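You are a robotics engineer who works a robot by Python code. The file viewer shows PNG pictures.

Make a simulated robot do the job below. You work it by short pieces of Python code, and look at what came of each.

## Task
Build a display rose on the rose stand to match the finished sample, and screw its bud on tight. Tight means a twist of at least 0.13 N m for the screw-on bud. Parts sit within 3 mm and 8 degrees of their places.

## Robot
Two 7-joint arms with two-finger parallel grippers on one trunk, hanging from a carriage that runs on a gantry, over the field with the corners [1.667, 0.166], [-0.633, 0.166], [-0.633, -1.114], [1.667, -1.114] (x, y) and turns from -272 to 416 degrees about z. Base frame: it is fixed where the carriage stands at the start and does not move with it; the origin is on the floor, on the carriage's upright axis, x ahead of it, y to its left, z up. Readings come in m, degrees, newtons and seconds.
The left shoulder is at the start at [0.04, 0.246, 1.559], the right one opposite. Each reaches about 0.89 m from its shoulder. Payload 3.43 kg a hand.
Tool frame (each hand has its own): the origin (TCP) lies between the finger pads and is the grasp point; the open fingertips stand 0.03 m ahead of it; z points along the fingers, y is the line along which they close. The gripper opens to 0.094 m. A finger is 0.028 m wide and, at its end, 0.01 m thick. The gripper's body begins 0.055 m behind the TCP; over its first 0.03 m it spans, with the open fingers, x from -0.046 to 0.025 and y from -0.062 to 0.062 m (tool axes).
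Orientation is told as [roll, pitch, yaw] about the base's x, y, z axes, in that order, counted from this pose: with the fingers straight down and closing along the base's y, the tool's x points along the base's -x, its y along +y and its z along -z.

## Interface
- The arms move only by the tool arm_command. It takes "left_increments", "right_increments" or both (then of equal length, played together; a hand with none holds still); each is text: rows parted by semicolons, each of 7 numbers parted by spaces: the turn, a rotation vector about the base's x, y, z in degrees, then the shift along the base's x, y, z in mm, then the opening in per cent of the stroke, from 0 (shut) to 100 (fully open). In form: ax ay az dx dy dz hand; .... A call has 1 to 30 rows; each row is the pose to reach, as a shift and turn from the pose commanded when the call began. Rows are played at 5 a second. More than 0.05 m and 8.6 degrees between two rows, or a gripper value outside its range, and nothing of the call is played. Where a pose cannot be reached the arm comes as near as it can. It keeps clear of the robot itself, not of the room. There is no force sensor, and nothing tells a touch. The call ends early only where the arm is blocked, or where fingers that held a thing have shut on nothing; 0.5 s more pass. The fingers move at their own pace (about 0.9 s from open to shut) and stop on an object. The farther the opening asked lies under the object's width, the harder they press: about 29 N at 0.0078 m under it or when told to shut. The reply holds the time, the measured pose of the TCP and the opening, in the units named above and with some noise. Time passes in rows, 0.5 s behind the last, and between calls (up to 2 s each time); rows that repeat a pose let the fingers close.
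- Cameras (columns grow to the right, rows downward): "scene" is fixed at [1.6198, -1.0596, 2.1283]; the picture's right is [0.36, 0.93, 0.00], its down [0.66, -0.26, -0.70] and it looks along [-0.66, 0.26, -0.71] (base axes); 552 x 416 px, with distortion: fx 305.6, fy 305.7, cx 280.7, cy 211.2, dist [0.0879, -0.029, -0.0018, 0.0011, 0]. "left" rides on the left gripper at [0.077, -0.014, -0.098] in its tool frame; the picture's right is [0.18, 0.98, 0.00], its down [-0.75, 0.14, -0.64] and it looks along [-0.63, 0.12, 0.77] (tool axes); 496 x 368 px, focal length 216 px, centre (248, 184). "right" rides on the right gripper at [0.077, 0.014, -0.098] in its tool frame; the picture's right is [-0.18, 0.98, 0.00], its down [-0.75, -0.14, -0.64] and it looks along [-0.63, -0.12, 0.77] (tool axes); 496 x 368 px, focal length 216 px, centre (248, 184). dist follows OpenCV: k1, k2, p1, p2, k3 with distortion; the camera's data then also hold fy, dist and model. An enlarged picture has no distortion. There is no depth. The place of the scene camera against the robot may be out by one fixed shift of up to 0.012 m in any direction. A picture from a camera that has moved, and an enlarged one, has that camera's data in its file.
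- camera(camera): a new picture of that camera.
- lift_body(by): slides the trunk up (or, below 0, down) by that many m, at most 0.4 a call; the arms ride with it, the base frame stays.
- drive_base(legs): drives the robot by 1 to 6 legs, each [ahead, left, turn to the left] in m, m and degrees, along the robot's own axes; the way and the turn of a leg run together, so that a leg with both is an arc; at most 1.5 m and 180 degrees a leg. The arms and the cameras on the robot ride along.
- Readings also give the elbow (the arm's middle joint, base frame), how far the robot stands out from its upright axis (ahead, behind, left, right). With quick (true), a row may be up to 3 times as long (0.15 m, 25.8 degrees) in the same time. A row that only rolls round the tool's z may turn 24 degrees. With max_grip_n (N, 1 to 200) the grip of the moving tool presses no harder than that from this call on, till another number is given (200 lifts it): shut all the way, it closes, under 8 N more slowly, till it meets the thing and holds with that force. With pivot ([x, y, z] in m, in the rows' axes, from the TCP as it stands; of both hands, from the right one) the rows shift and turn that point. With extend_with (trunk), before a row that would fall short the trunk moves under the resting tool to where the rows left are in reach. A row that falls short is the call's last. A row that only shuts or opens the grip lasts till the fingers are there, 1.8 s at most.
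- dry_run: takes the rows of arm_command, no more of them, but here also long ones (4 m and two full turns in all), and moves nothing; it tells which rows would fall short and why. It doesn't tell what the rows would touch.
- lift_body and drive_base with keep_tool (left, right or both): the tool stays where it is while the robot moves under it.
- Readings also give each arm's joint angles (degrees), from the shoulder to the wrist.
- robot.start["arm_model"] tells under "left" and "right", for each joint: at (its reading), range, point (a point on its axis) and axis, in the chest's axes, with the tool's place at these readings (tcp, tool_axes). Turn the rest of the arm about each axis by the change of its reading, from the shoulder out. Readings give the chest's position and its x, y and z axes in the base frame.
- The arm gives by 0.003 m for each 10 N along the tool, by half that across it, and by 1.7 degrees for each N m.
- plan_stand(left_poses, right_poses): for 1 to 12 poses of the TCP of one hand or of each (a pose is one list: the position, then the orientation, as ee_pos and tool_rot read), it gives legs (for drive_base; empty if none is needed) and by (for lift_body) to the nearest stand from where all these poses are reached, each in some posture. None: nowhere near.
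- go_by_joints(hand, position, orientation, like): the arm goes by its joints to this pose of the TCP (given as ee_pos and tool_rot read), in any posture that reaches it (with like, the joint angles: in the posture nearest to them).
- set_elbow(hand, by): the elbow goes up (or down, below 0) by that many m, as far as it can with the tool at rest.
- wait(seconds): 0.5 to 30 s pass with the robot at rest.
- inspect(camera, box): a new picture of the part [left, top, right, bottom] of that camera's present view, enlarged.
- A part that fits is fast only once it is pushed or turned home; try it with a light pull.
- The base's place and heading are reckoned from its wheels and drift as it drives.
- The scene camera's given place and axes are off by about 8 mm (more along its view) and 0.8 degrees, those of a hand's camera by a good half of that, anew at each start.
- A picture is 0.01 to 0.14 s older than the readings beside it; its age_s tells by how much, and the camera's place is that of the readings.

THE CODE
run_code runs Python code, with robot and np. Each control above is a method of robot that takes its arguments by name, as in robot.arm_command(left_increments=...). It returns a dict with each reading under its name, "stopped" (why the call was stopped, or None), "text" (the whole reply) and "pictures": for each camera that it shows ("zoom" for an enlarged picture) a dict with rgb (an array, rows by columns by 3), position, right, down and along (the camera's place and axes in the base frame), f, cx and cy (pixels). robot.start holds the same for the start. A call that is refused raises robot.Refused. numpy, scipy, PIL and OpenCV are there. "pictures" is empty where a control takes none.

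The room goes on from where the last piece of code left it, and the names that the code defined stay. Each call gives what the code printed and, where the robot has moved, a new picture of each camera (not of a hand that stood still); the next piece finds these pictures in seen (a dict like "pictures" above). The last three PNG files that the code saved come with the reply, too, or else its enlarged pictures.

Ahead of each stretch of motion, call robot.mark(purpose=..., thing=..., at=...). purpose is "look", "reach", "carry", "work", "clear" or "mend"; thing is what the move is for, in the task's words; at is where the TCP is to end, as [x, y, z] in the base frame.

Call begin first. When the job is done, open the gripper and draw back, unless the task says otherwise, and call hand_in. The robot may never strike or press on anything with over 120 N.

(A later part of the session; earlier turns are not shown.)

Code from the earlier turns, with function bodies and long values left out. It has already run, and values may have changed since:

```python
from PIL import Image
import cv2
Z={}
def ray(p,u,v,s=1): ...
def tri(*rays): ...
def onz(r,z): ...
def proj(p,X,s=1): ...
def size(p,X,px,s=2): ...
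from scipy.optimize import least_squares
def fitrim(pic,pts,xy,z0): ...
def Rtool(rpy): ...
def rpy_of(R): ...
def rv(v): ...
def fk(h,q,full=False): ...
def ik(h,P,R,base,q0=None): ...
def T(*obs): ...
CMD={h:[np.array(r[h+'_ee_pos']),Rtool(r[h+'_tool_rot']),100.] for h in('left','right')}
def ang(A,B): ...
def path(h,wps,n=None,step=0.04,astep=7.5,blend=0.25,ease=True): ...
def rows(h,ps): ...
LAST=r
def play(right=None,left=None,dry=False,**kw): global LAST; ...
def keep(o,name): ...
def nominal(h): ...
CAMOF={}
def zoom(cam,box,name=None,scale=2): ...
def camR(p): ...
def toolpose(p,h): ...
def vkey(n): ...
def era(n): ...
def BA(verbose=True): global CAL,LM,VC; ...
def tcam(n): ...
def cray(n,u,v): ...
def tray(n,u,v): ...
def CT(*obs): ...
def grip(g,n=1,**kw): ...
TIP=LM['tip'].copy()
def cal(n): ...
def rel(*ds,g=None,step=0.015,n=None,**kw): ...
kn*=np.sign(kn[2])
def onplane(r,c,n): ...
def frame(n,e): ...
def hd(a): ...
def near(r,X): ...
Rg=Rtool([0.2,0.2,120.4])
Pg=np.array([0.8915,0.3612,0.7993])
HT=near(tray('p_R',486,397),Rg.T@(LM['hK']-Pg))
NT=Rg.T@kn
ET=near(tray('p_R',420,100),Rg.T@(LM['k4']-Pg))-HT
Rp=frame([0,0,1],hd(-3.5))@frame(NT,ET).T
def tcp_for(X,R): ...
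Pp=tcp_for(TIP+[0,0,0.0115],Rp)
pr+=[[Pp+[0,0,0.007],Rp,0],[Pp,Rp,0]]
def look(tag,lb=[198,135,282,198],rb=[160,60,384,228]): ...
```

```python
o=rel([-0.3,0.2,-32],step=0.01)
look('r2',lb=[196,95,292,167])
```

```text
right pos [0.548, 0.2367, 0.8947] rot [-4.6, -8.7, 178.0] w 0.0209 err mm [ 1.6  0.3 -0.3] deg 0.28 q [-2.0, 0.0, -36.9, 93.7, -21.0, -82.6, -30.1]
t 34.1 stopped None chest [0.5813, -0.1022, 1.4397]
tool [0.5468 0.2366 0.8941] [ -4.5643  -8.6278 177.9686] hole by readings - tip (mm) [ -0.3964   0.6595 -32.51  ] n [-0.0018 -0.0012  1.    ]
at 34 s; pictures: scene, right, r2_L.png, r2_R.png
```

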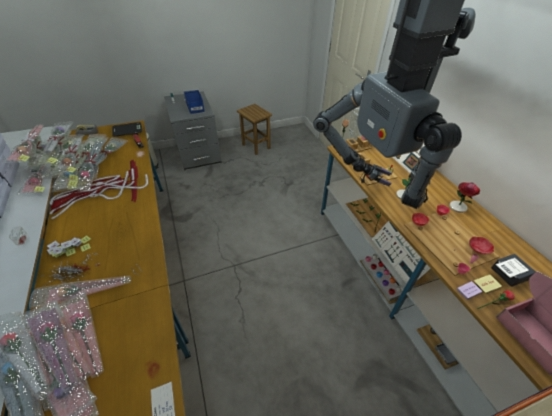

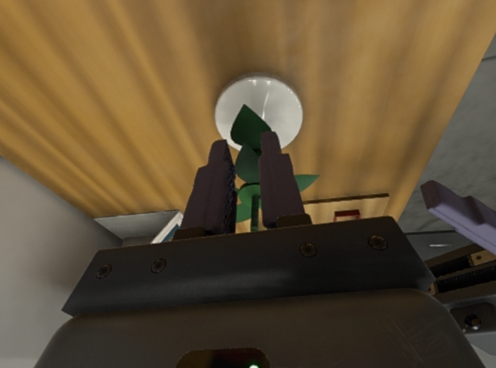

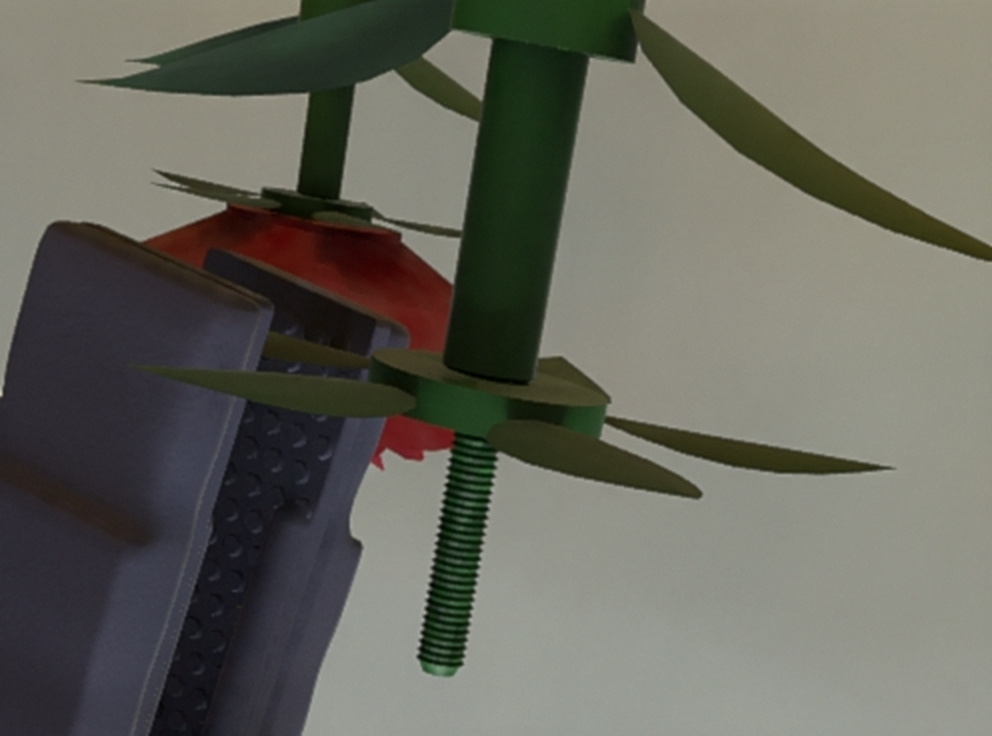

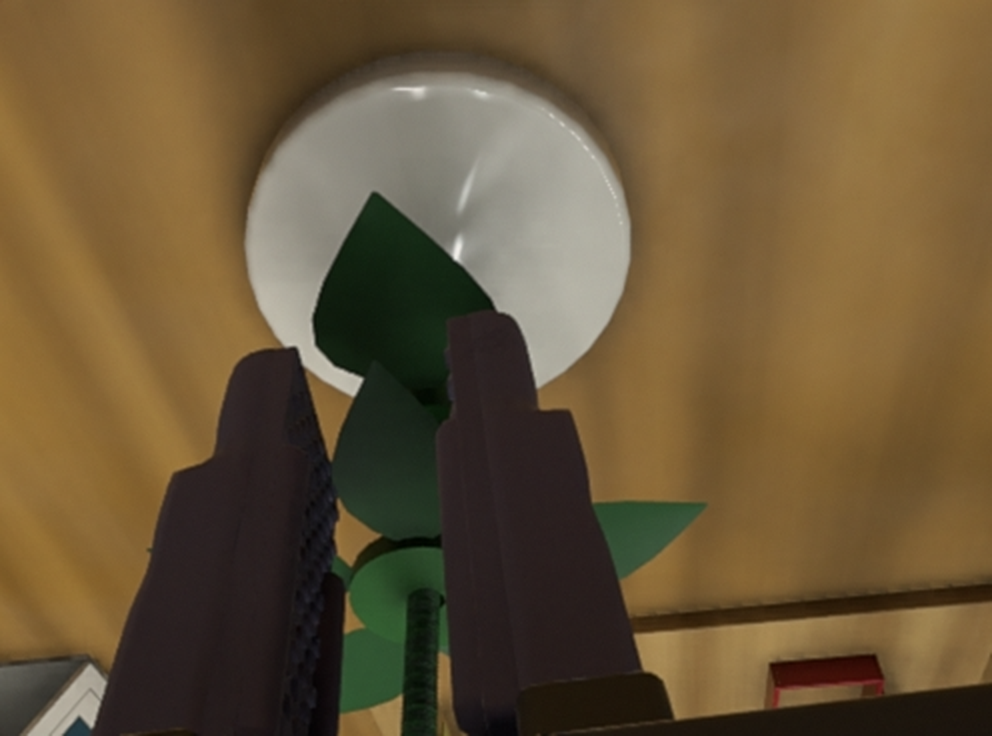

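```python
SAX=(LM['sA']+LM['sB'])/2
def prof(pic,ax,pts):
    c=cal(pic)['position'];n=np.r_[ax[:2]-c[:2],0];n/=np.linalg.norm(n)
    out=[]
    for uv in pts:
        X=onplane(cray(pic,*uv),ax,n);out.append((round(float(np.linalg.norm(X[:2]-ax[:2])*1000),1),round(float(X[2]*1000),1)))
    return out
print('c1',prof('e_sample',SAX,[(376,313),(373,320),(266,359),(243,380),(188,450)]))
print('c1',prof('d_sampleL',SAX,[(548,375),(549,388),(628,460),(650,520),(661,563)]),prof('d_sampleL',SAX,[(375,345),(330,367),(272,393),(245,425),(213,467)]))
print('rims',prof('d_sampleL',SAX,[(609,604),(567,620),(527,635),(464,694),(258,528),(297,567),(330,599),(377,684)]))
print('c2',prof('e_c2',LM['h2'],[(565,78),(574,103),(700,220),(745,320),(770,385),(787,418)]),prof('e_c2',LM['h2'],[(115,42),(88,80),(75,125),(46,236)]))
print('c3',prof('e_c3',LM['h3'],[(778,212),(780,237),(847,355),(862,440),(885,556)]),prof('e_c3',LM['h3'],[(557,160),(553,180),(467,268),(435,395),(406,462)]))
def rect(pic,c,R=0.075,N=500,n=None):
    g=np.linspace(-R,R,N);xx,yy=np.meshgrid(g,-g)
    X=np.stack([c[0]+xx,c[1]+yy,np.full_like(xx,c[2])],-1)
    uv=proj(cal(pic),X)-0.5
    im=cv2.remap(Z[pic]['rgb'],uv[...,0].astype('f4'),uv[...,1].astype('f4'),cv2.INTER_CUBIC)
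    im=np.clip(im*1.5,0,255).astype('u1')
    for a in range(0,360,10):
        e=np.array([np.cos(np.radians(a)),-np.sin(np.radians(a))])
        cv2.line(im,tuple((N/2+e*N*(.44 if a%30==0 else .47)).astype(int).tolist()),tuple((N/2+e*N*.5).astype(int).tolist()),(255,255,255),1)
    cv2.circle(im,(N//2,N//2),2,(255,255,255));return im
Image.fromarray(np.vstack([np.hstack([rect('b_sample',np.r_[SAX[:2],.908]),rect('b_sample',np.r_[SAX[:2],.925],.055)]),np.hstack([rect('c_c1',np.r_[LM['h1'][:2],.812]),rect('d_c1',np.r_[LM['h1'][:2],.812])])])).save('rect.png')
```

```text
c1 [(22.1, 875.3), (22.5, 876.8), (44.2, 888.8), (48.6, 894.0), (58.7, 910.6)]
c1 [(21.4, 873.6), (22.1, 876.4), (44.7, 888.8), (52.7, 901.5), (57.3, 910.9)] [(22.0, 875.0), (32.3, 881.8), (45.8, 890.1), (51.5, 898.4), (58.4, 909.3)]
rims [(45.7, 922.9), (35.5, 928.6), (25.7, 934.0), (11.7, 951.0), (45.7, 921.1), (35.0, 928.4), (25.7, 934.4), (11.1, 952.5)]
c2 [(18.1, 768.5), (19.0, 771.6), (35.2, 782.9), (40.9, 796.3), (44.2, 805.6), (46.6, 810.2)] [(34.2, 782.7), (37.7, 788.5), (39.8, 794.8), (44.8, 810.3)]
c3 [(15.3, 768.4), (15.8, 771.6), (27.0, 785.3), (30.2, 796.6), (35.2, 812.4)] [(16.3, 768.8), (16.7, 771.5), (28.0, 785.7), (31.8, 803.5), (35.5, 813.4)]
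at 34 s; pictures: rect.png
```

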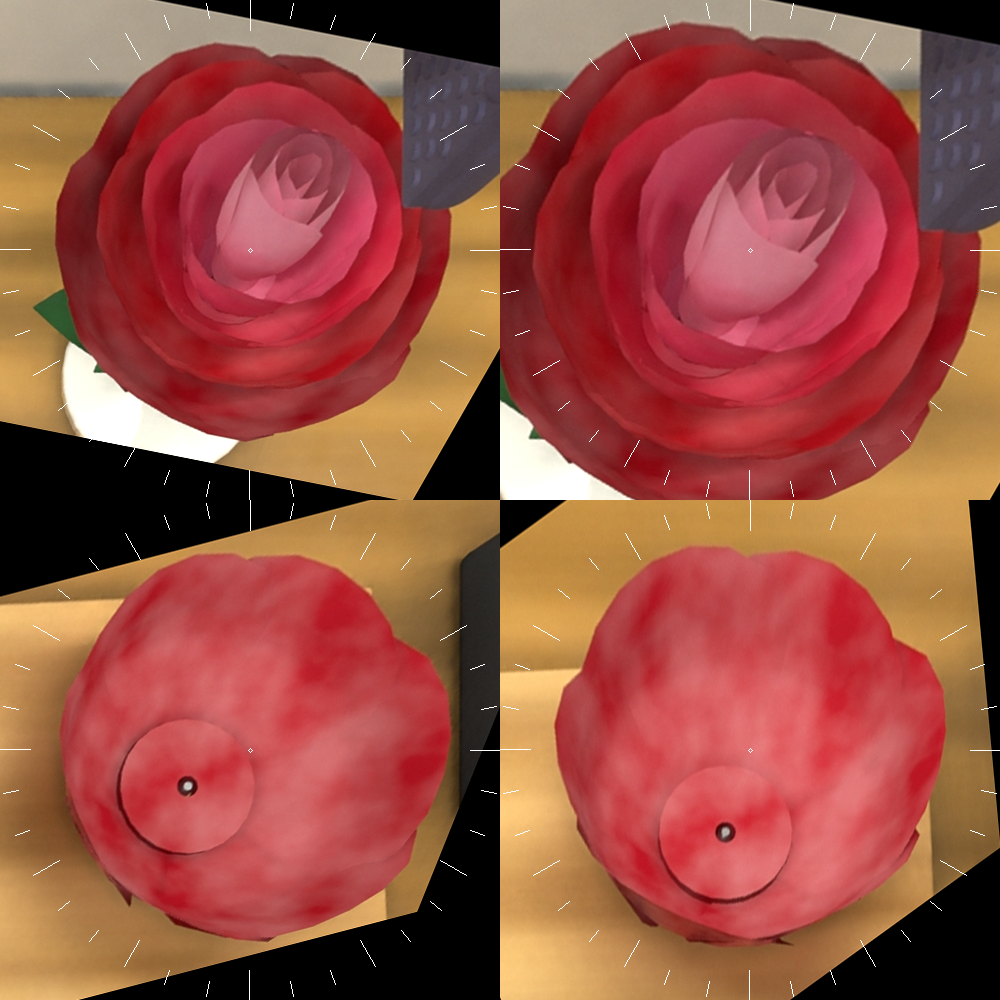

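```python
def pinch(c,zb,phi,tilt,r_tip,h_tip,inward=True):
    e=hd(phi);t=np.radians(tilt)
    z=-(e*np.sin(t)+np.array([0,0,np.cos(t)]));y=-e*np.cos(t)+np.array([0,0,np.sin(t)])
    if not inward: y=-y
    R=np.c_[np.cross(y,z),y,z]
    return np.r_[c[:2],zb]+e*r_tip+[0,0,h_tip]-z*0.0295,R
P,R,_=CMD['right']
for inw in (True,False):
    Pg,Rg=pinch(LM['h1'],0.777,-57,33,0.0475,0.0215,inw)
    Pp,Rp=pinch(TIP,0.8745,-64,33,0.0475,0.0215,inw)
    W=[(P+[0.01,0,0.04],R,32),(Pg-Rg[:,2]*0.05,Rg,24),(Pg,Rg,24),(Pg+[0,0,0.05],Rg,24),(Pp+[0.05,0,0.06],Rp,24),(Pp+[0,0,0.05],Rp,24),(Pp,Rp,24)]
    print(inw,rpy_of(Rg),Pg,ik('right',Pg,Rg,(.58,-.1,1.44,90),LAST['right_joint angles']),ik('right',Pp,Rp,(.58,-.1,1.44,90),LAST['right_joint angles']));play([list(w) for w in W],dry=True)
Image.fromarray(np.vstack([np.hstack([rect('b_sample',np.r_[SAX[:2],.920],.06),rect('s_sample',np.r_[SAX[:2],.920],.06)]),np.hstack([rect('a_c2',np.r_[LM['h2'][:2],.808],.06),rect('s_p1',np.r_[LM['h2'][:2],.808],.06)])])).save('rect.png')
```

```text
True [33.  0. 33.] [1.0512 0.2684 0.8232] (array([  3.,   7.,  59.,  65., -68., -52.,  60.]), 0.0) (array([-23.,  -0., -50., 106.,  41., -49.,  65.]), 0.0)
right hand would fall short: row 2, 3, 4, 5 (row 2: the arm would meet the robot's body; short by 0.358 m and 100.0 degrees; another posture of the arm reaches the last pose; with extend_with the robot looks for a place from which the rows are in reach)
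False [ -33.    0. -147.] [1.0512 0.2684 0.8232] (array([-14.,  45.,  -5.,  72., -41.,  -3., -70.]), 0.0) (array([ 16.,  21., -90., 107.,  38., -66., -61.]), 0.0)
every row is in reach
at 34 s; pictures: scene, rect.png
```

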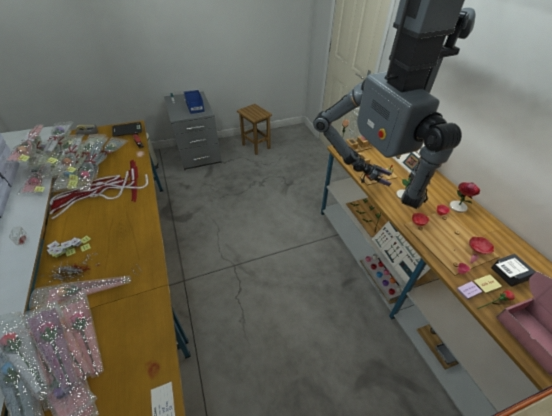

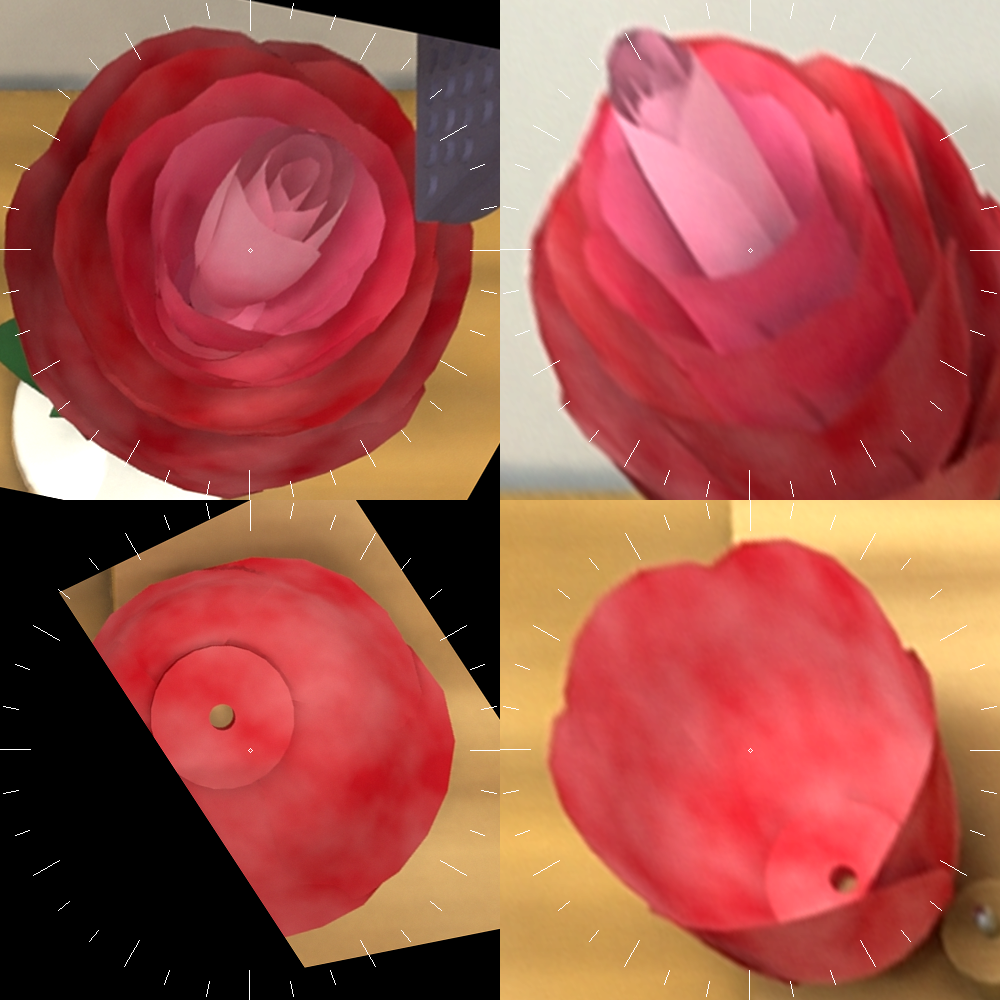

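```python
P,R,_=CMD['right']
Pg,Rg=pinch(LM['h1'],0.777,-177,33,0.0475,0.0215,False)
Pp,Rp=pinch(TIP,0.8745,-64,33,0.0475,0.0215,False)
W=[(P+[0.008,0,0.035],R,32),(P+[0.06,0.01,0.05],R,32),(Pg-Rg[:,2]*0.08,Rg,26),(Pg-Rg[:,2]*0.04,Rg,26)]
d=play([list(w) for w in W+[(Pg,Rg,24),(Pg+[0,0,0.05],Rg,24),(Pp+[0.05,0,0.06],Rp,24),(Pp,Rp,24)]],dry=True)
if 'every row' in d['text']:
    robot.mark(purpose='clear',thing='calyx',at=list(P+[0.008,0,0.035]))
    o=grip(32)
    robot.mark(purpose='reach',thing='largest petal cup',at=list(Pg))
    o=play(path('right',W))
```

```text
every row is in reach
right pos [0.5449, 0.2362, 0.8938] rot [-4.6, -8.6, 178.0] w 0.0296 err mm [-1.5 -0.2 -1.2] deg 0.3 q [-1.9, -0.1, -37.0, 93.6, -21.0, -82.6, -30.1]
t 35.6 stopped None chest [0.5811, -0.1024, 1.4396]
right pos [0.9313, 0.3185, 0.8564] rot [-32.8, 0.1, 93.3] w 0.0238 err mm [-0.1  1.3 -0.4] deg 0.37 q [8.6, 28.7, -38.5, 82.8, 8.5, -89.6, 22.3]
t 39.4 stopped None chest [0.5811, -0.1024, 1.4397]
at 39 s; pictures: scene, right
```

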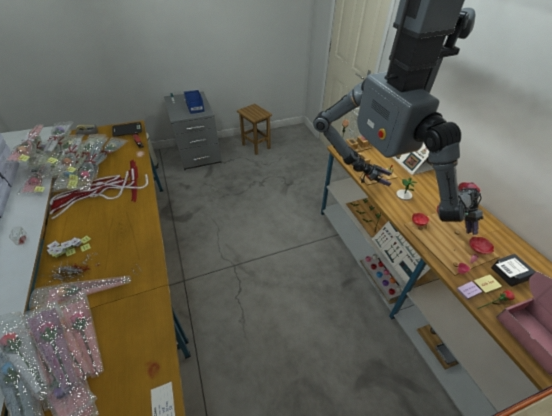

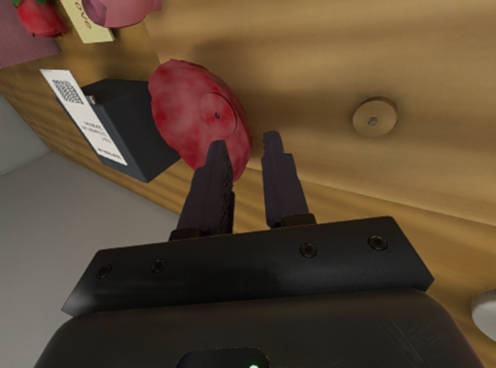

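```python
zoom('left',[180,70,324,178],'t_L',2)
zoom('right',[70,20,370,245],'t_R',2)
print(proj(cal('t_R'),LM['h1'],2))
zoom('left',[50,30,170,120],'t_L2',2)
```

```text
[484.9831 311.3239]
at 39 s; pictures: t_L.png, t_R.png, t_L2.png
```

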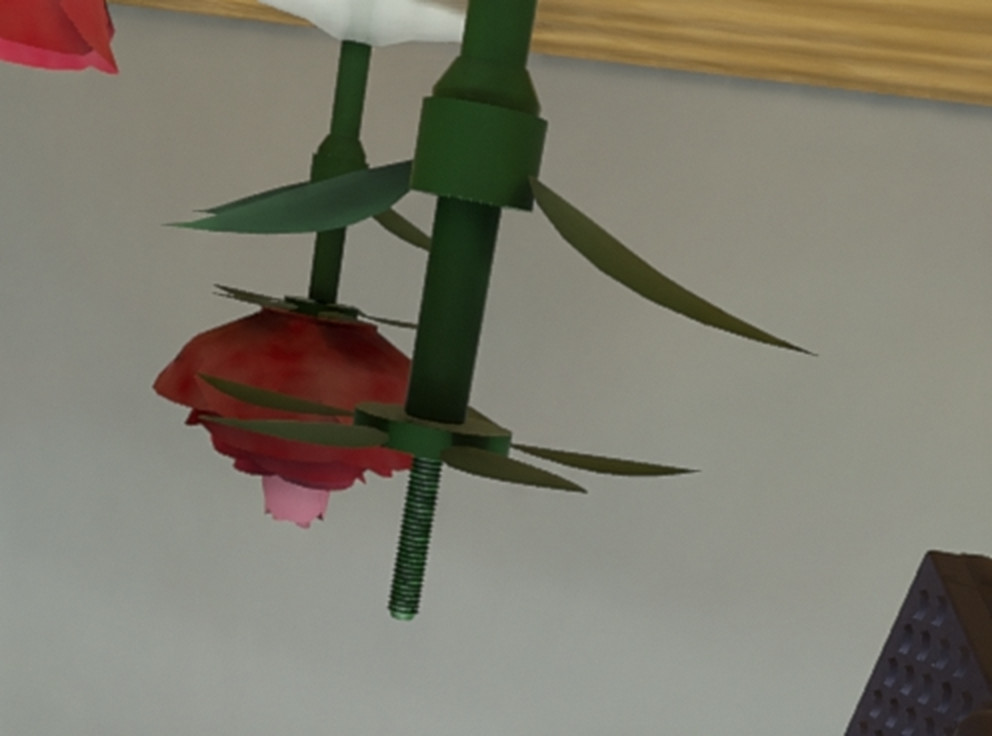

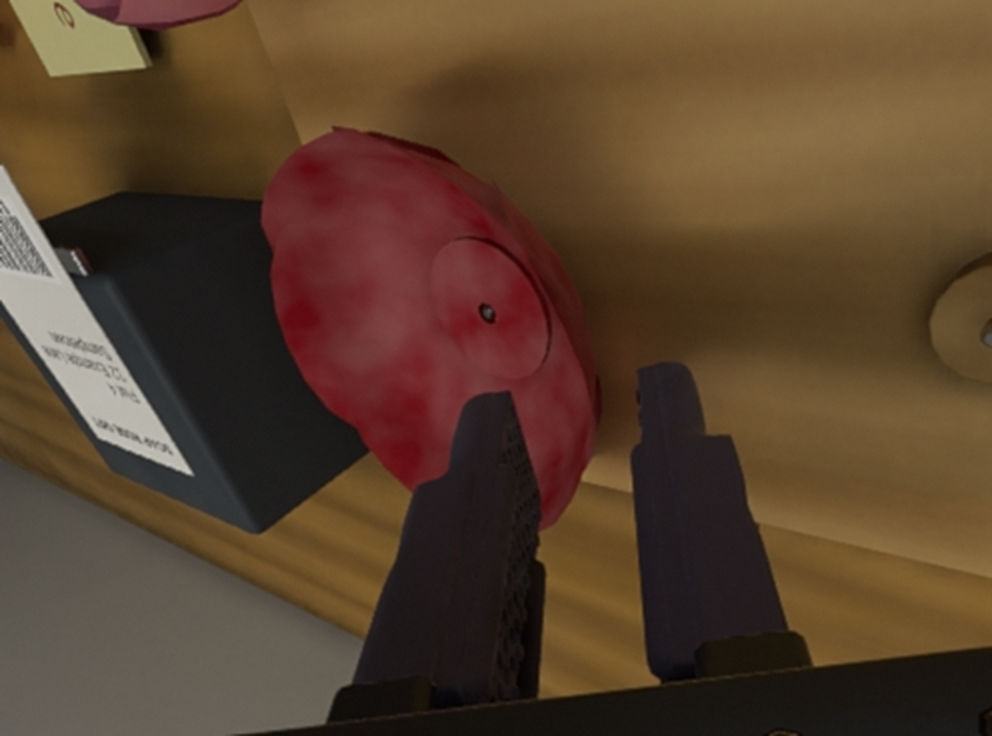

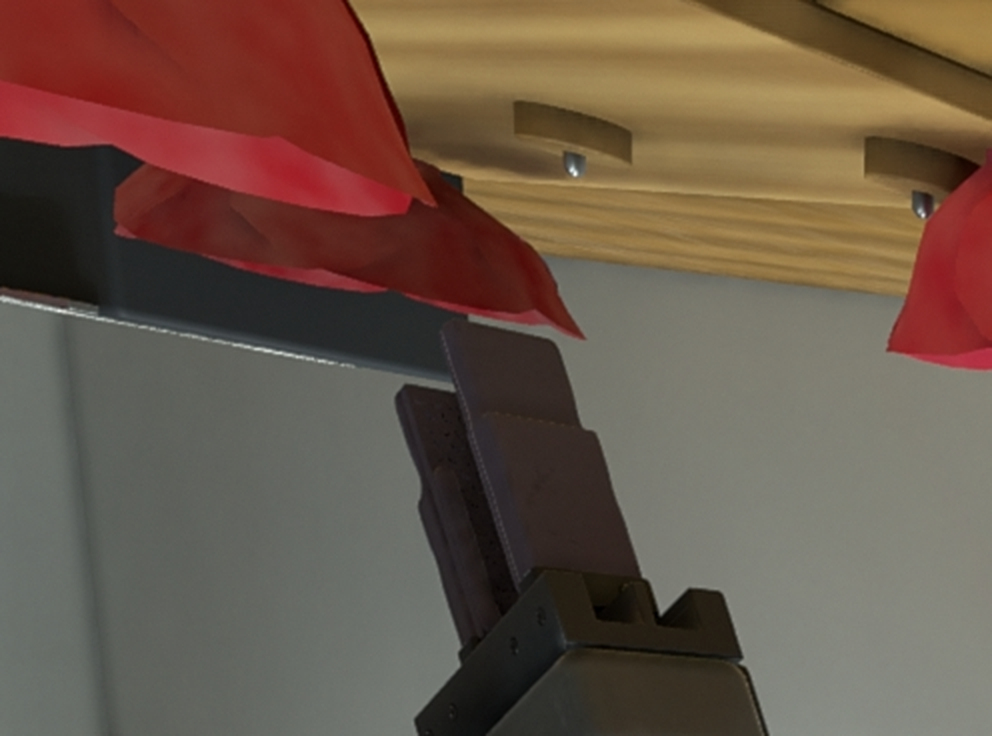

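```python
o=play(path('right',[(Pg+[0,-0.0008,0],Rg,17)],step=0.018))
zoom('right',[110,70,310,220],'u_R',2)
o=grip(0,max_grip_n=15)
zoom('right',[110,70,310,220],'v_R',2)
zoom('left',[50,30,170,120],'v_L',2)
```

```text
right pos [0.9528, 0.3169, 0.8211] rot [-33.0, 0.1, 93.3] w 0.0159 err mm [-0.3 -0.7 -2.1] deg 0.32 q [8.8, 27.6, -37.7, 75.4, 8.1, -83.0, 22.1]
t 40.7 stopped None chest [0.581, -0.1023, 1.4396]
right pos [0.953, 0.3168, 0.8209] rot [-33.0, 0.1, 93.3] w 0.0067 err mm [-0.1 -0.8 -2.3] deg 0.32 q [8.8, 27.6, -37.7, 75.4, 8.1, -83.0, 22.0]
t 41.6 stopped None chest [0.5811, -0.1024, 1.4396]
at 42 s; pictures: scene, right, u_R.png, v_R.png, v_L.png
```

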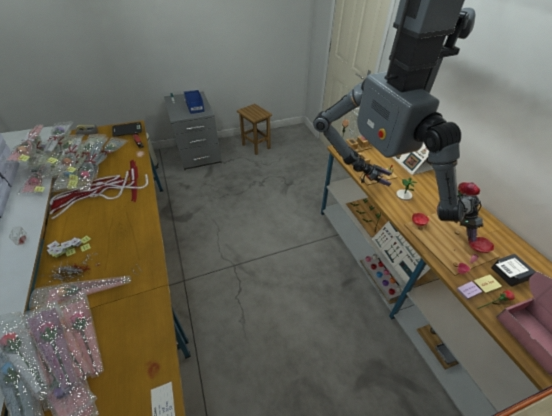

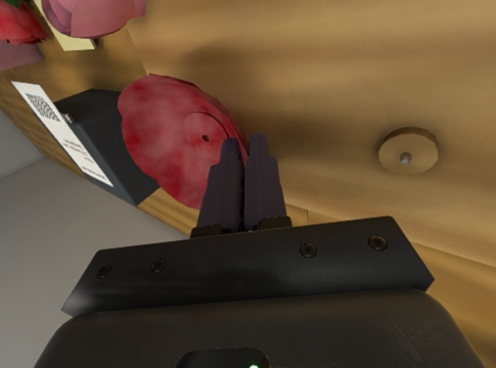

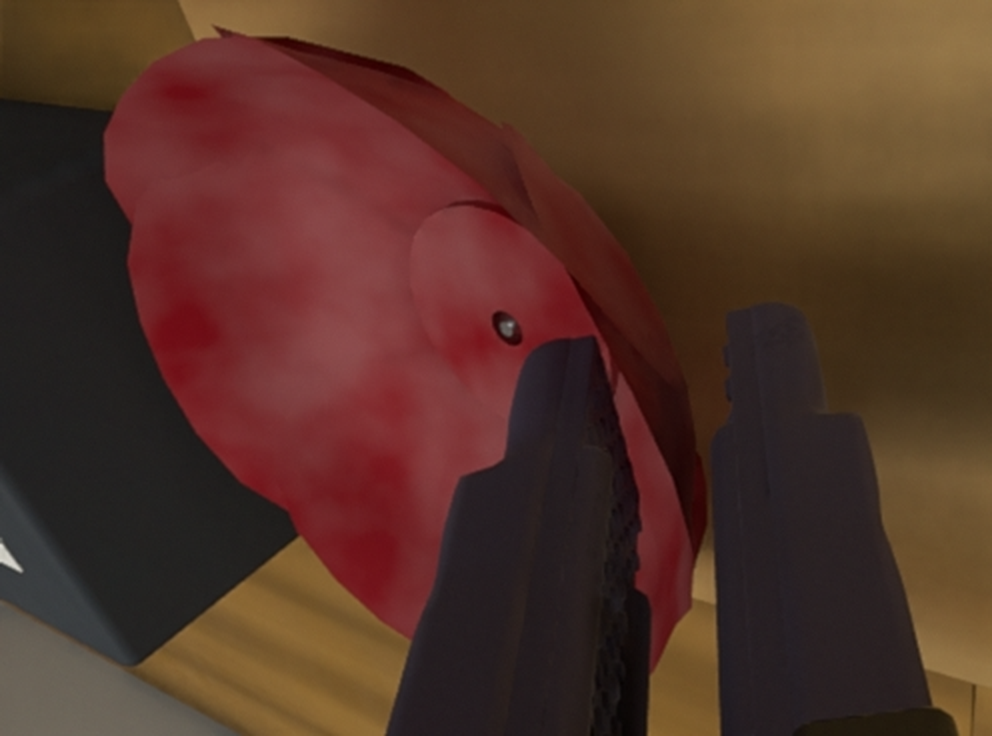

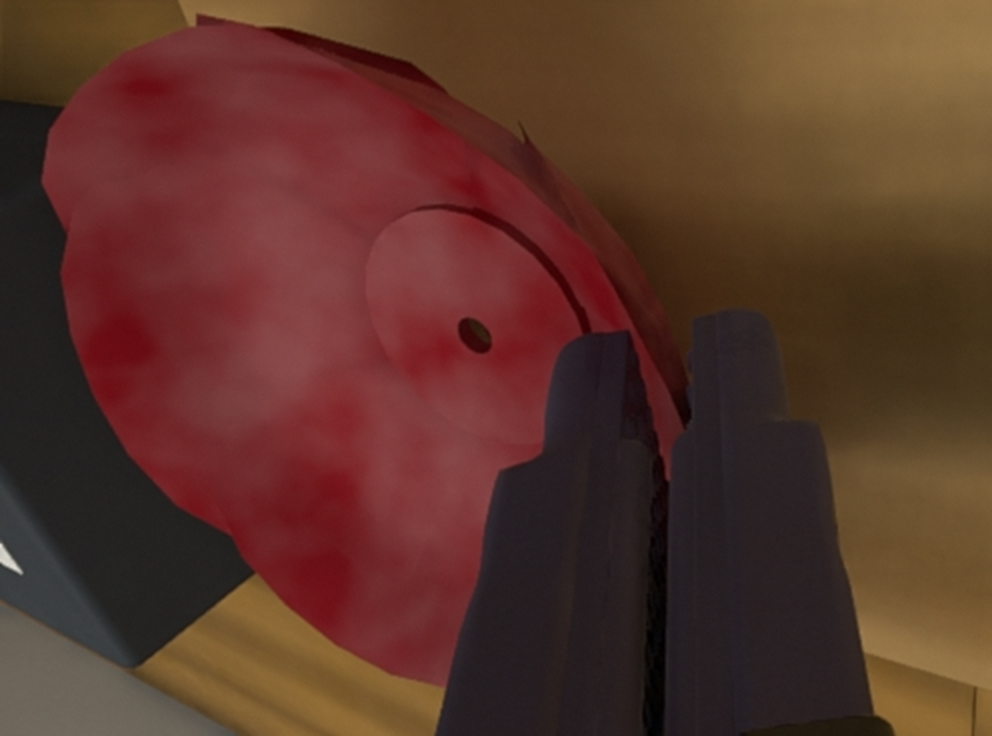

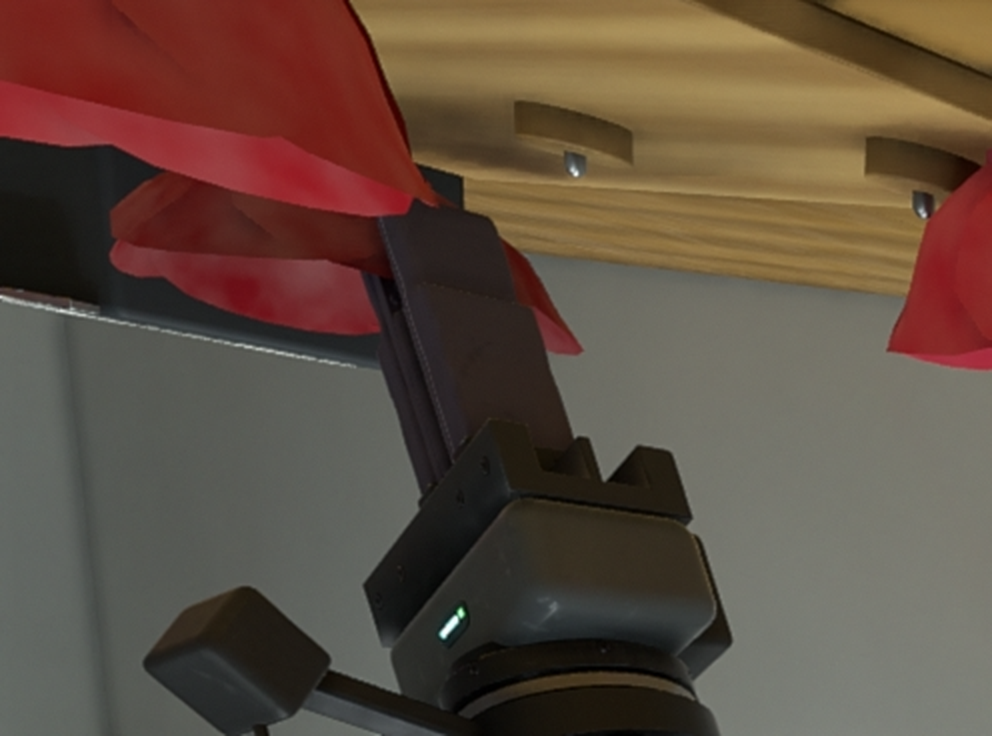

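```python
robot.mark(purpose='carry',thing='largest petal cup',at=list(Pp))
o=rel([-2,-1,20],[-12,-5,55],step=0.025)
zoom('right',[110,70,310,220],'w_R',2)
zoom('right',[164,102,248,165],'w_R2',2)
zoom('left',[50,45,170,135],'w_L',2)
```

```text
right pos [0.94, 0.3126, 0.877] rot [-32.8, 0.2, 93.3] w 0.0067 err mm [-1.1  0.  -1.2] deg 0.41 q [6.4, 30.8, -35.9, 88.2, 8.2, -92.3, 21.0]
t 42.8 stopped None chest [0.581, -0.1024, 1.4396]
at 43 s; pictures: scene, right, w_R.png, w_R2.png, w_L.png
```

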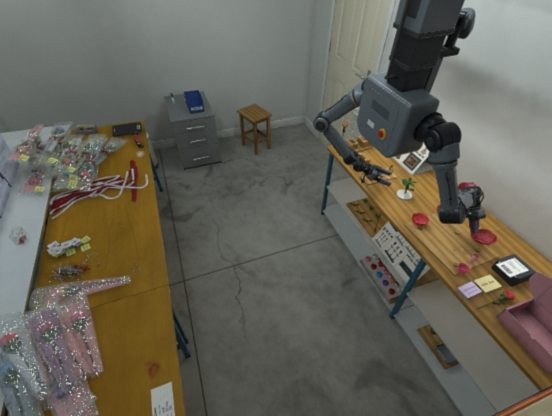

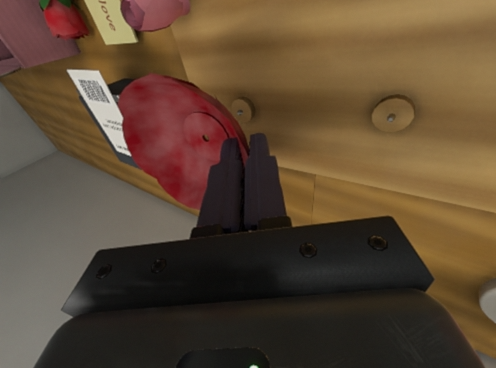

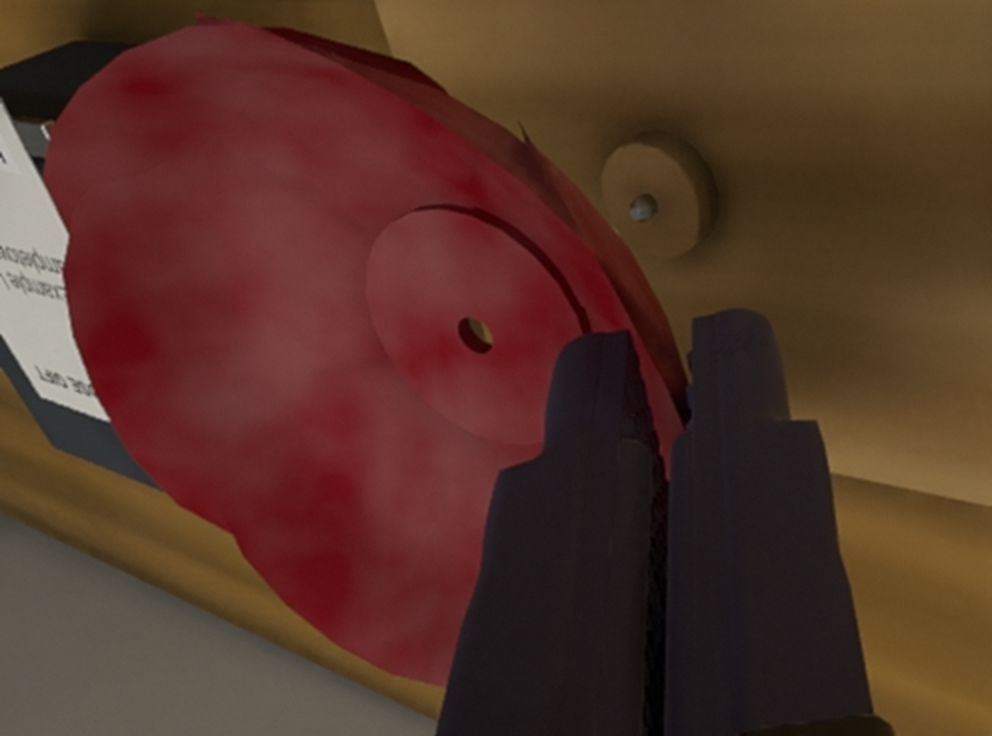

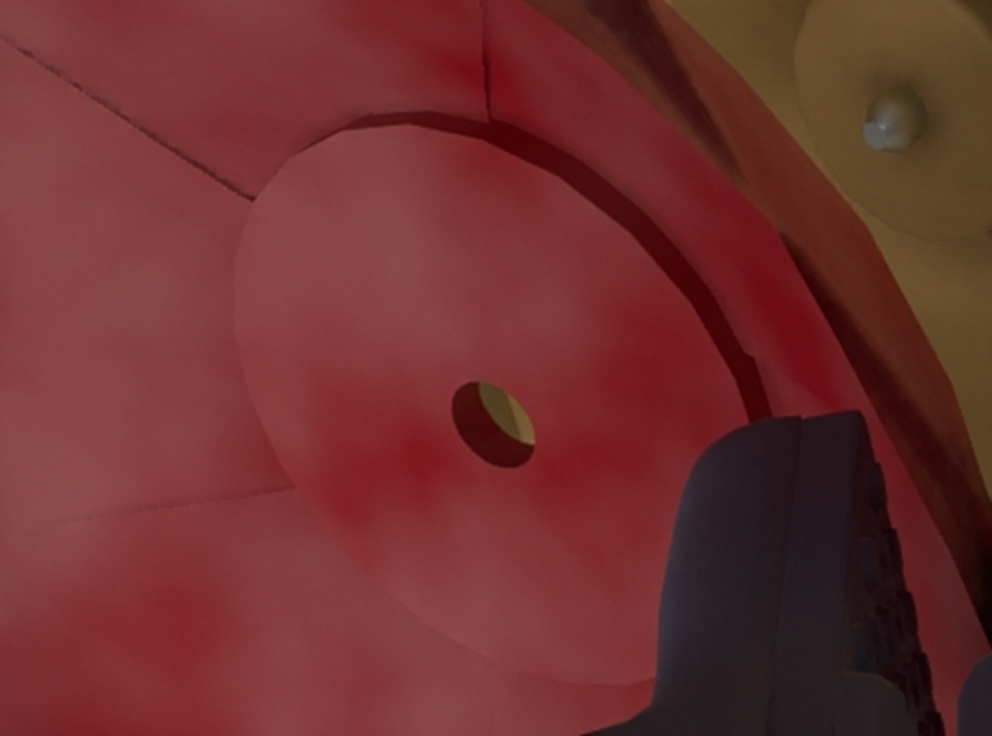

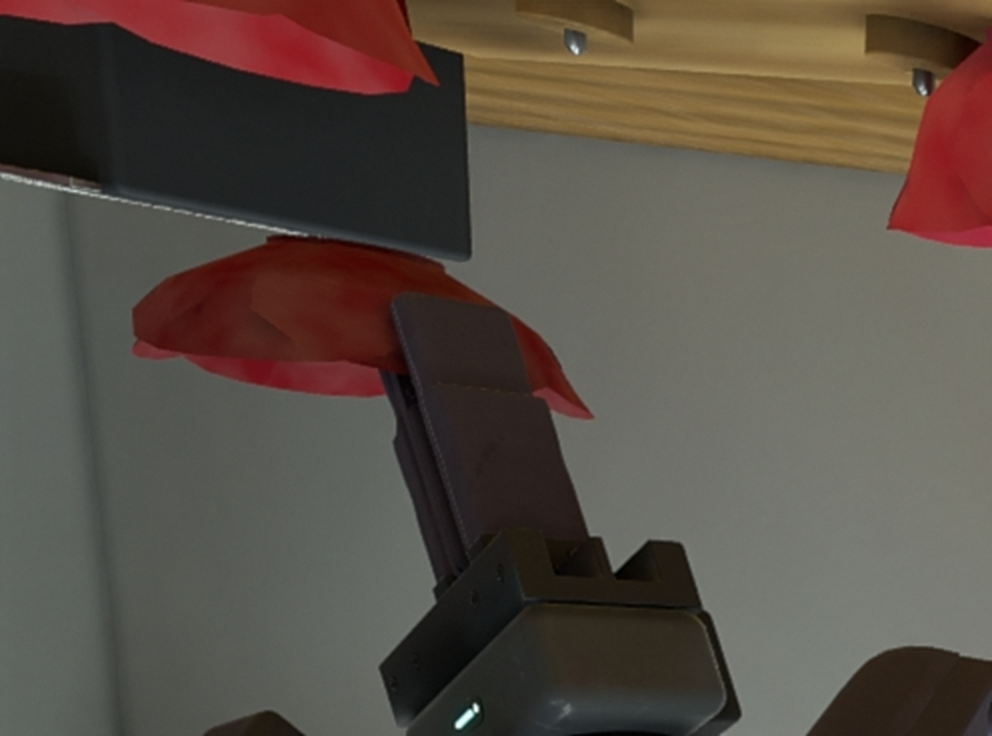

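```python
F1={'A':CT(('c_c1',235,528),('d_c1',163,376),('u_R',288,510),('t_R',357,427),('s_p2',833,171))if 0 else CT(('c_c1',235,528),('d_c1',163,376),('u_R',288,510),('t_R',357,427)),
'C':CT(('c_c1',292,21),('u_R',213,25),('t_R',333,126),('d_c1',452,76)),
'D':CT(('c_c1',586,174),('d_c1',690,237),('u_R',501,123),('t_R',494,184)),
'B':CT(('c_c1',67,180),('u_R',132,223),('t_R',273,252),('d_c1',172,117))}
for k,v in F1.items(): print(k,v)
def circr(pic,pts,c): return np.array([np.linalg.norm(onz(cray(pic,*uv),c[2])[:2]-c[:2]) for uv in pts])
rr=circr('c_c1',[(401,310),(470,246),(600,320),(646,410),(580,491),(450,425)],LM['h1']);print(rr,rr.mean())
def fitcircle(pic,pts,rad,c0,n0,centre=None):
    rs=[tray(pic,*uv) for uv in pts]
    def un(q): return c0+q[:3]/1000,rv(frame(n0,[1,0,0])[:,:2]@q[3:])@n0
    def res(q):
        c,n=un(q);r=[np.linalg.norm(onplane(x,c,n)-c)-rad for x in rs]
        if centre is not None: r+=list(2*(near(tray(pic,*centre),c)-c))
        return np.array(r)*1000
    s=least_squares(res,np.zeros(5));print('rms',np.sqrt(np.mean(s.fun**2)));return un(s.x)
Pu,Ru=toolpose(Z['u_R'],'right')
X={k:near(tray('u_R',*uv),Ru.T@(F1[k][0]-Pu)) for k,uv in dict(A=(288,510),B=(132,223),C=(213,25),D=(501,123)).items()}
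X['H']=near(tray('u_R',507,328),Ru.T@(LM['h1']-Pu));n0=Ru.T@[0,0,1]
ob=dict(A=(233,533),B=(68,232),C=(197,14),D=(520,121),H=(475.5,335))
def res(q): return np.concatenate([(lambda Y:near(tray('w_R',*ob[k]),Y)-Y)(X['H']+q[:3]/1000+rv(q[3:])@(X[k]-X['H']))*(3 if k in'HC' else 1) for k in ob])*1000
s=least_squares(res,np.zeros(6));print(s.x,s.fun.round(2));print(X['H']+s.x[:3]/1000,rv(s.x[3:])@n0)
c,n=fitcircle('w_R2',[(234,290),(254,200),(340,130),(415,124),(490,141),(565,180),(632,235),(690,302),(735,378),(293,487),(570,683),(635,685),(250,400)],rr.mean(),X['H'],n0,(494,424));print(c,n)
```

```text
A (array([1.06  , 0.355 , 0.8114]), [0.1, 0.8, 1.2, 0.4])
C (array([1.0303, 0.2665, 0.8043]), [2.2, 0.7, 0.1, 2.2])
D (array([0.9907, 0.2798, 0.796 ]), [1.4, 1.2, 0.8, 1.1])
B (array([1.067 , 0.2974, 0.8107]), [1.1, 2.1, 0.2, 1.4])
[0.022  0.0221 0.022  0.0225 0.0221 0.0224] 0.022179240830018484
[ 1.2382 -4.6895 -3.0546  9.6949  0.0482  3.6244] [-0.02  0.63  0.42 -0.4  -0.15 -0.22  0.3   0.08  0.08 -0.27  0.28 -0.02 -0.07 -0.33 -0.14]
[ 0.0002 -0.0356  0.0646] [ 0.0316 -0.3937 -0.9187]
rms 0.09199990383078216
[ 0.0002 -0.0358  0.0643] [ 0.0286 -0.4165 -0.9087]
at 43 s; pictures: none, as the robot has not moved
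```

```python
HT=np.array([0.0002,-0.0357,0.0645]);NT=np.array([0.03,-0.405,-0.914]);NT/=np.linalg.norm(NT);ET=rv(s.x[3:])@Ru.T@hd(-177)
Rp=frame([0,0,1],hd(-64))@frame(NT,ET).T;Pp=tcp_for(TIP+[0,0,0.0115],Rp);print(rpy_of(Rp),Pp)
pr=path('right',[(Pp+[0.015,0.003,0.028],Rp,0),(Pp+[0,0,0.018],Rp,0)])
pr+=[[Pp+[0,0,0.007],Rp,0],[Pp,Rp,0]]
for p in pr[::2]: print(p[0]+p[1]@HT)
d=play(pr,dry=True)
if 'every row' in d['text']:
    robot.mark(purpose='carry',thing='largest petal cup',at=list(Pp+[0,0,-0.038]))
    o=play(pr)
```

```text
[ -23.8985    1.7189 -150.6095] [0.5337 0.1879 0.9622]
[0.9931 0.3159 0.847 ]
[0.9384 0.3157 0.8606]
[0.8798 0.314  0.8739]
[0.818  0.3097 0.8869]
[0.7535 0.302  0.8998]
[0.6875 0.2904 0.9127]
[0.621  0.2747 0.9256]
[0.555  0.2548 0.9388]
[0.5062 0.2399 0.9357]
[0.5062 0.2399 0.9177]
every row is in reach
right pos [0.5334, 0.1882, 0.9624] rot [-24.1, 2.0, -150.4] w 0.0067 err mm [-0.3  0.3  0.2] deg 0.41 q [16.4, 19.3, -70.9, 112.1, -28.3, -81.2, -17.9]
t 47.1 stopped None chest [0.5811, -0.1024, 1.4396]
at 47 s; pictures: scene, right
```

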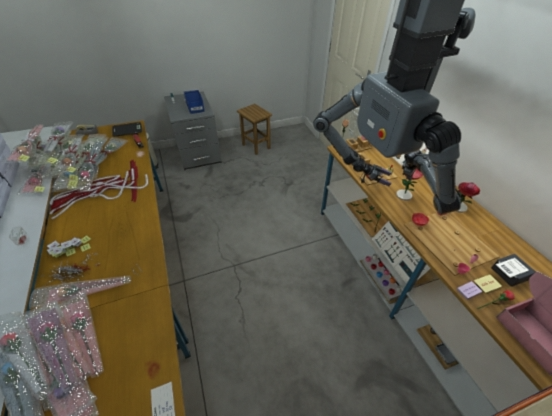

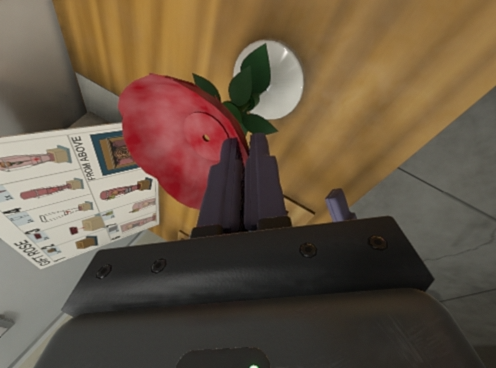

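```python
look('x',rb=[164,102,248,165])
print(proj(cal('x_R'),TIP,2))
```

```text
tool [0.5332 0.1859 0.9619] [ -23.973     1.863  -150.3369] hole by readings - tip (mm) [-0.6259 -1.987  11.271 ] n [-0.0015 -0.0024  1.    ]
[554.5907 332.7566]
at 47 s; pictures: x_L.png, x_R.png
```

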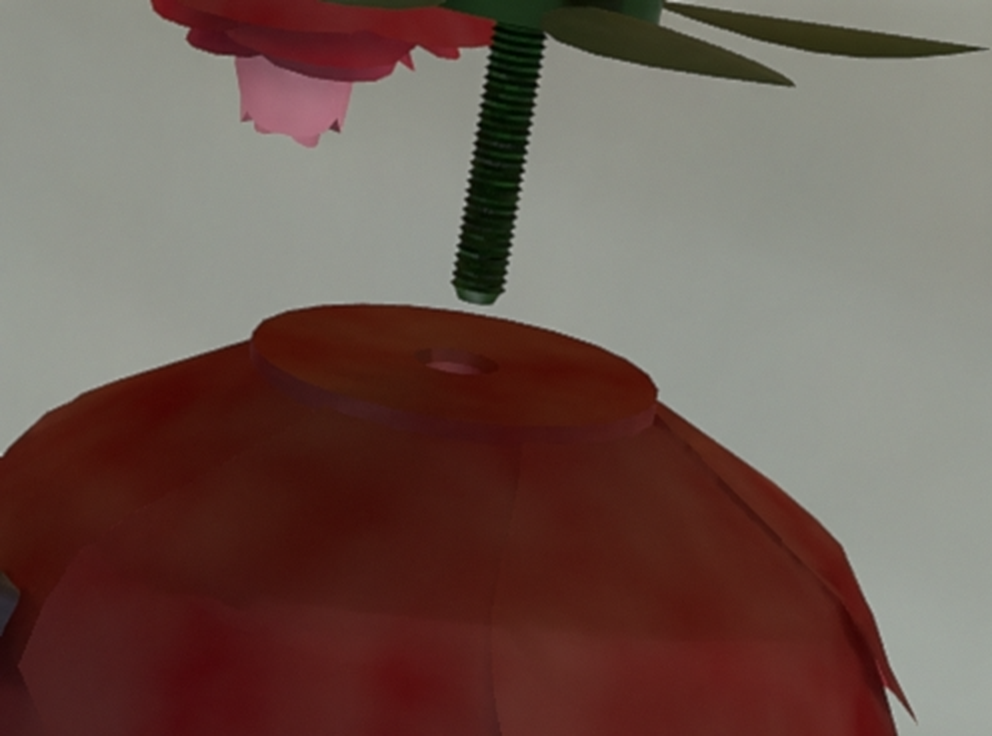

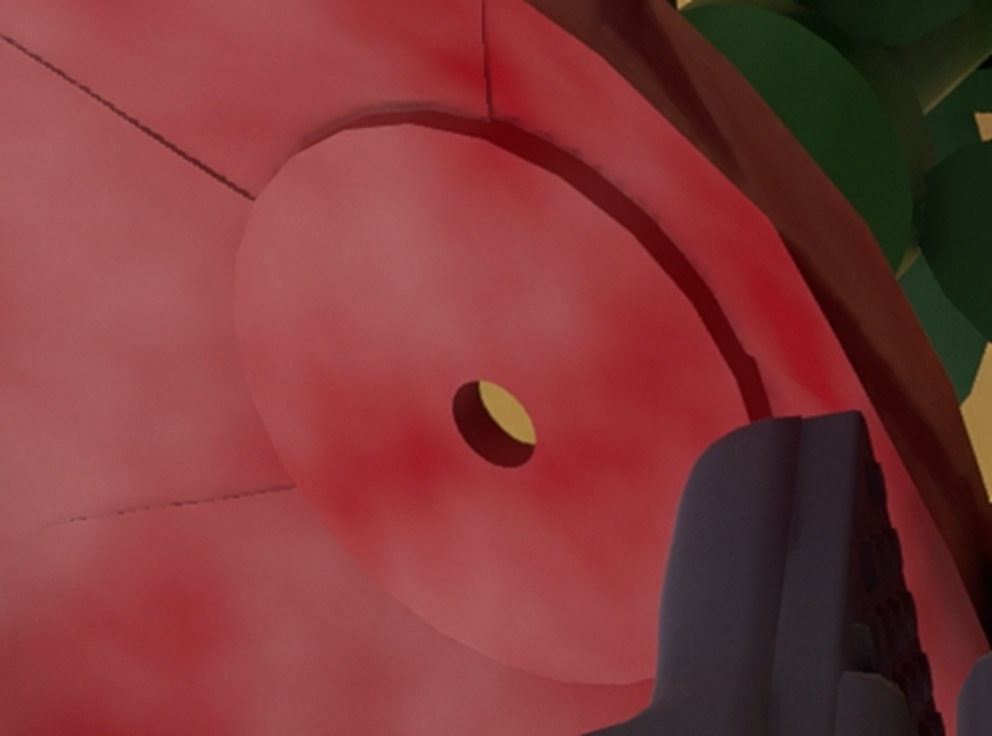

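```python
def latL(pic,uv):
    c=cal(pic)['position'];n=np.r_[TIP[:2]-c[:2],0];n/=np.linalg.norm(n);t=np.array([n[1],-n[0],0])
    X=onplane(cray(pic,*uv),TIP,n);return t[:2],(X-TIP)@t*1000,(X-TIP)[2]*1000
def latR(tag,H=None):
    H=HT if H is None else H
    p0=robot.camera(camera='right')['pictures']['right'];Z['tmp']=p0;CAMOF['tmp']='right'
    u,v=proj(cal('tmp'),np.r_[TIP[:2],.772]);u=np.clip(u,76,420);v=np.clip(v,57,311)
    n=tag+'_B';zoom('right',[u-76,v-57,u+76,v+57],n,2);p=cal(n)
    im=cv2.GaussianBlur(p['rgb'],(0,0),0.8).astype(float)
    m=((im[...,2]/(im[...,0]+1)>0.72)&(im[...,0]>70)&(im[...,1]/(im[...,0]+1)<1.2)&(im[...,1]/(im[...,0]+1)>0.9)&(im[...,2]/(im[...,0]+1)<1.1)).astype('u1')
    m=cv2.morphologyEx(m,cv2.MORPH_OPEN,np.ones((3,3)))
    vv,uu=np.nonzero(m);D=p['along']+np.outer((uu+.5-p['cx'])/p['f'],p['right'])+np.outer((vv+.5-p['cy'])/p['f'],p['down'])
    X=p['position']+D*((.772-p['position'][2])/D[:,2])[:,None];X=X[np.linalg.norm(X[:,:2]-TIP[:2],axis=1)<.053]
    f=TIP[:2]-p['position'][:2];f/=np.linalg.norm(f);t=np.array([f[1],-f[0]])
    a=(X[:,:2]-TIP[:2])@t*1000;P,R=toolpose(Z[n],'right');h=(P+R@H-TIP)[:2]@t*1000
    print('base edges',a.min().round(2),a.max().round(2),'hole',h.round(2));return t,h-(a.min()+a.max())/2
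def offs(l,r_): 
    x=np.linalg.solve(np.array([l[0],r_[0]]),[l[1],r_[1]]);print('L',l,'R',r_,'=> hole-tip',x);return x
print(latL('x_L',(477,298)))
x=offs(latL('x_L',(457,361)),latR('x'))
```

```text
(array([ 0.8498, -0.5272]), np.float64(-0.06072986928969961), np.float64(0.1493944770027955))
base edges -48.98 46.06 hole -2.05
L (array([ 0.8498, -0.5272]), np.float64(0.9526870240211187), np.float64(7.346752972038351)) R (array([0.4702, 0.8825]), np.float64(-0.5855139529666658)) => hole-tip [ 0.5333 -0.9476]
at 47 s; pictures: x_B.png
```

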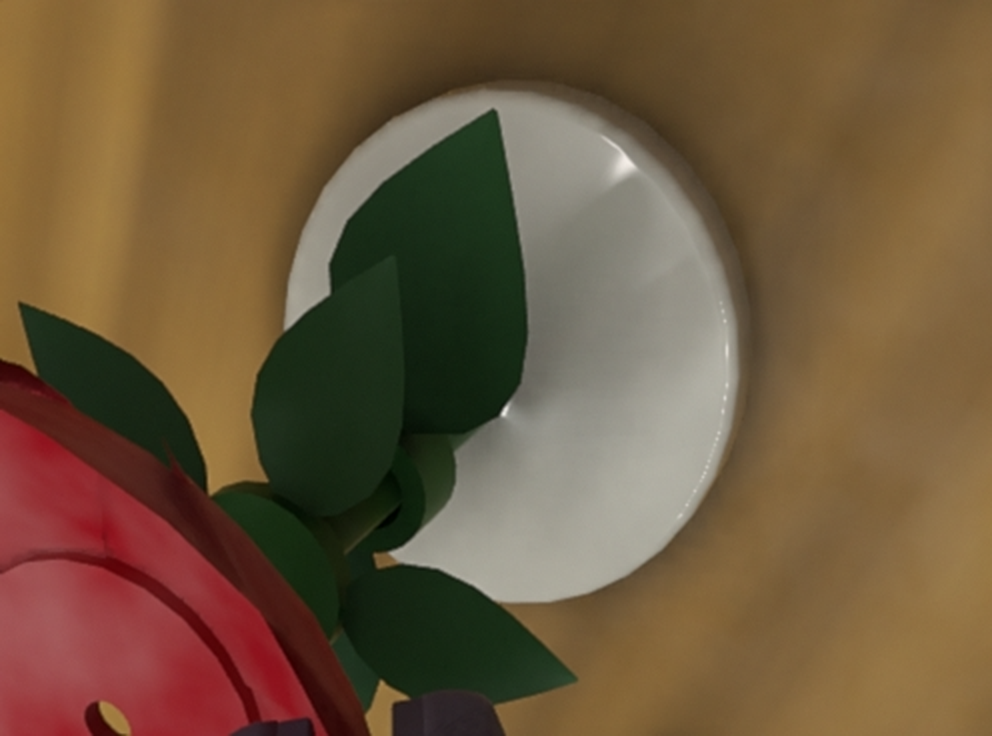

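```python
o=rel([-0.4,0.8,-3],[-0.4,0.8,-12.5],n=3)
look('y',rb=[164,102,248,165])
```

```text
right pos [0.5334, 0.1882, 0.9496] rot [-24.1, 2.0, -150.4] w 0.0067 err mm [ 0.1 -0.5 -0.1] deg 0.41 q [17.9, 20.0, -74.0, 110.5, -23.0, -79.4, -20.2]
t 48.2 stopped None chest [0.5811, -0.1023, 1.4389]
tool [0.5337 0.1885 0.9477] [ -24.0351    1.9591 -150.4016] hole by readings - tip (mm) [-0.0382  0.6737 -2.8293] n [-0.0025 -0.0041  1.    ]
at 48 s; pictures: scene, right, y_L.png, y_R.png
```

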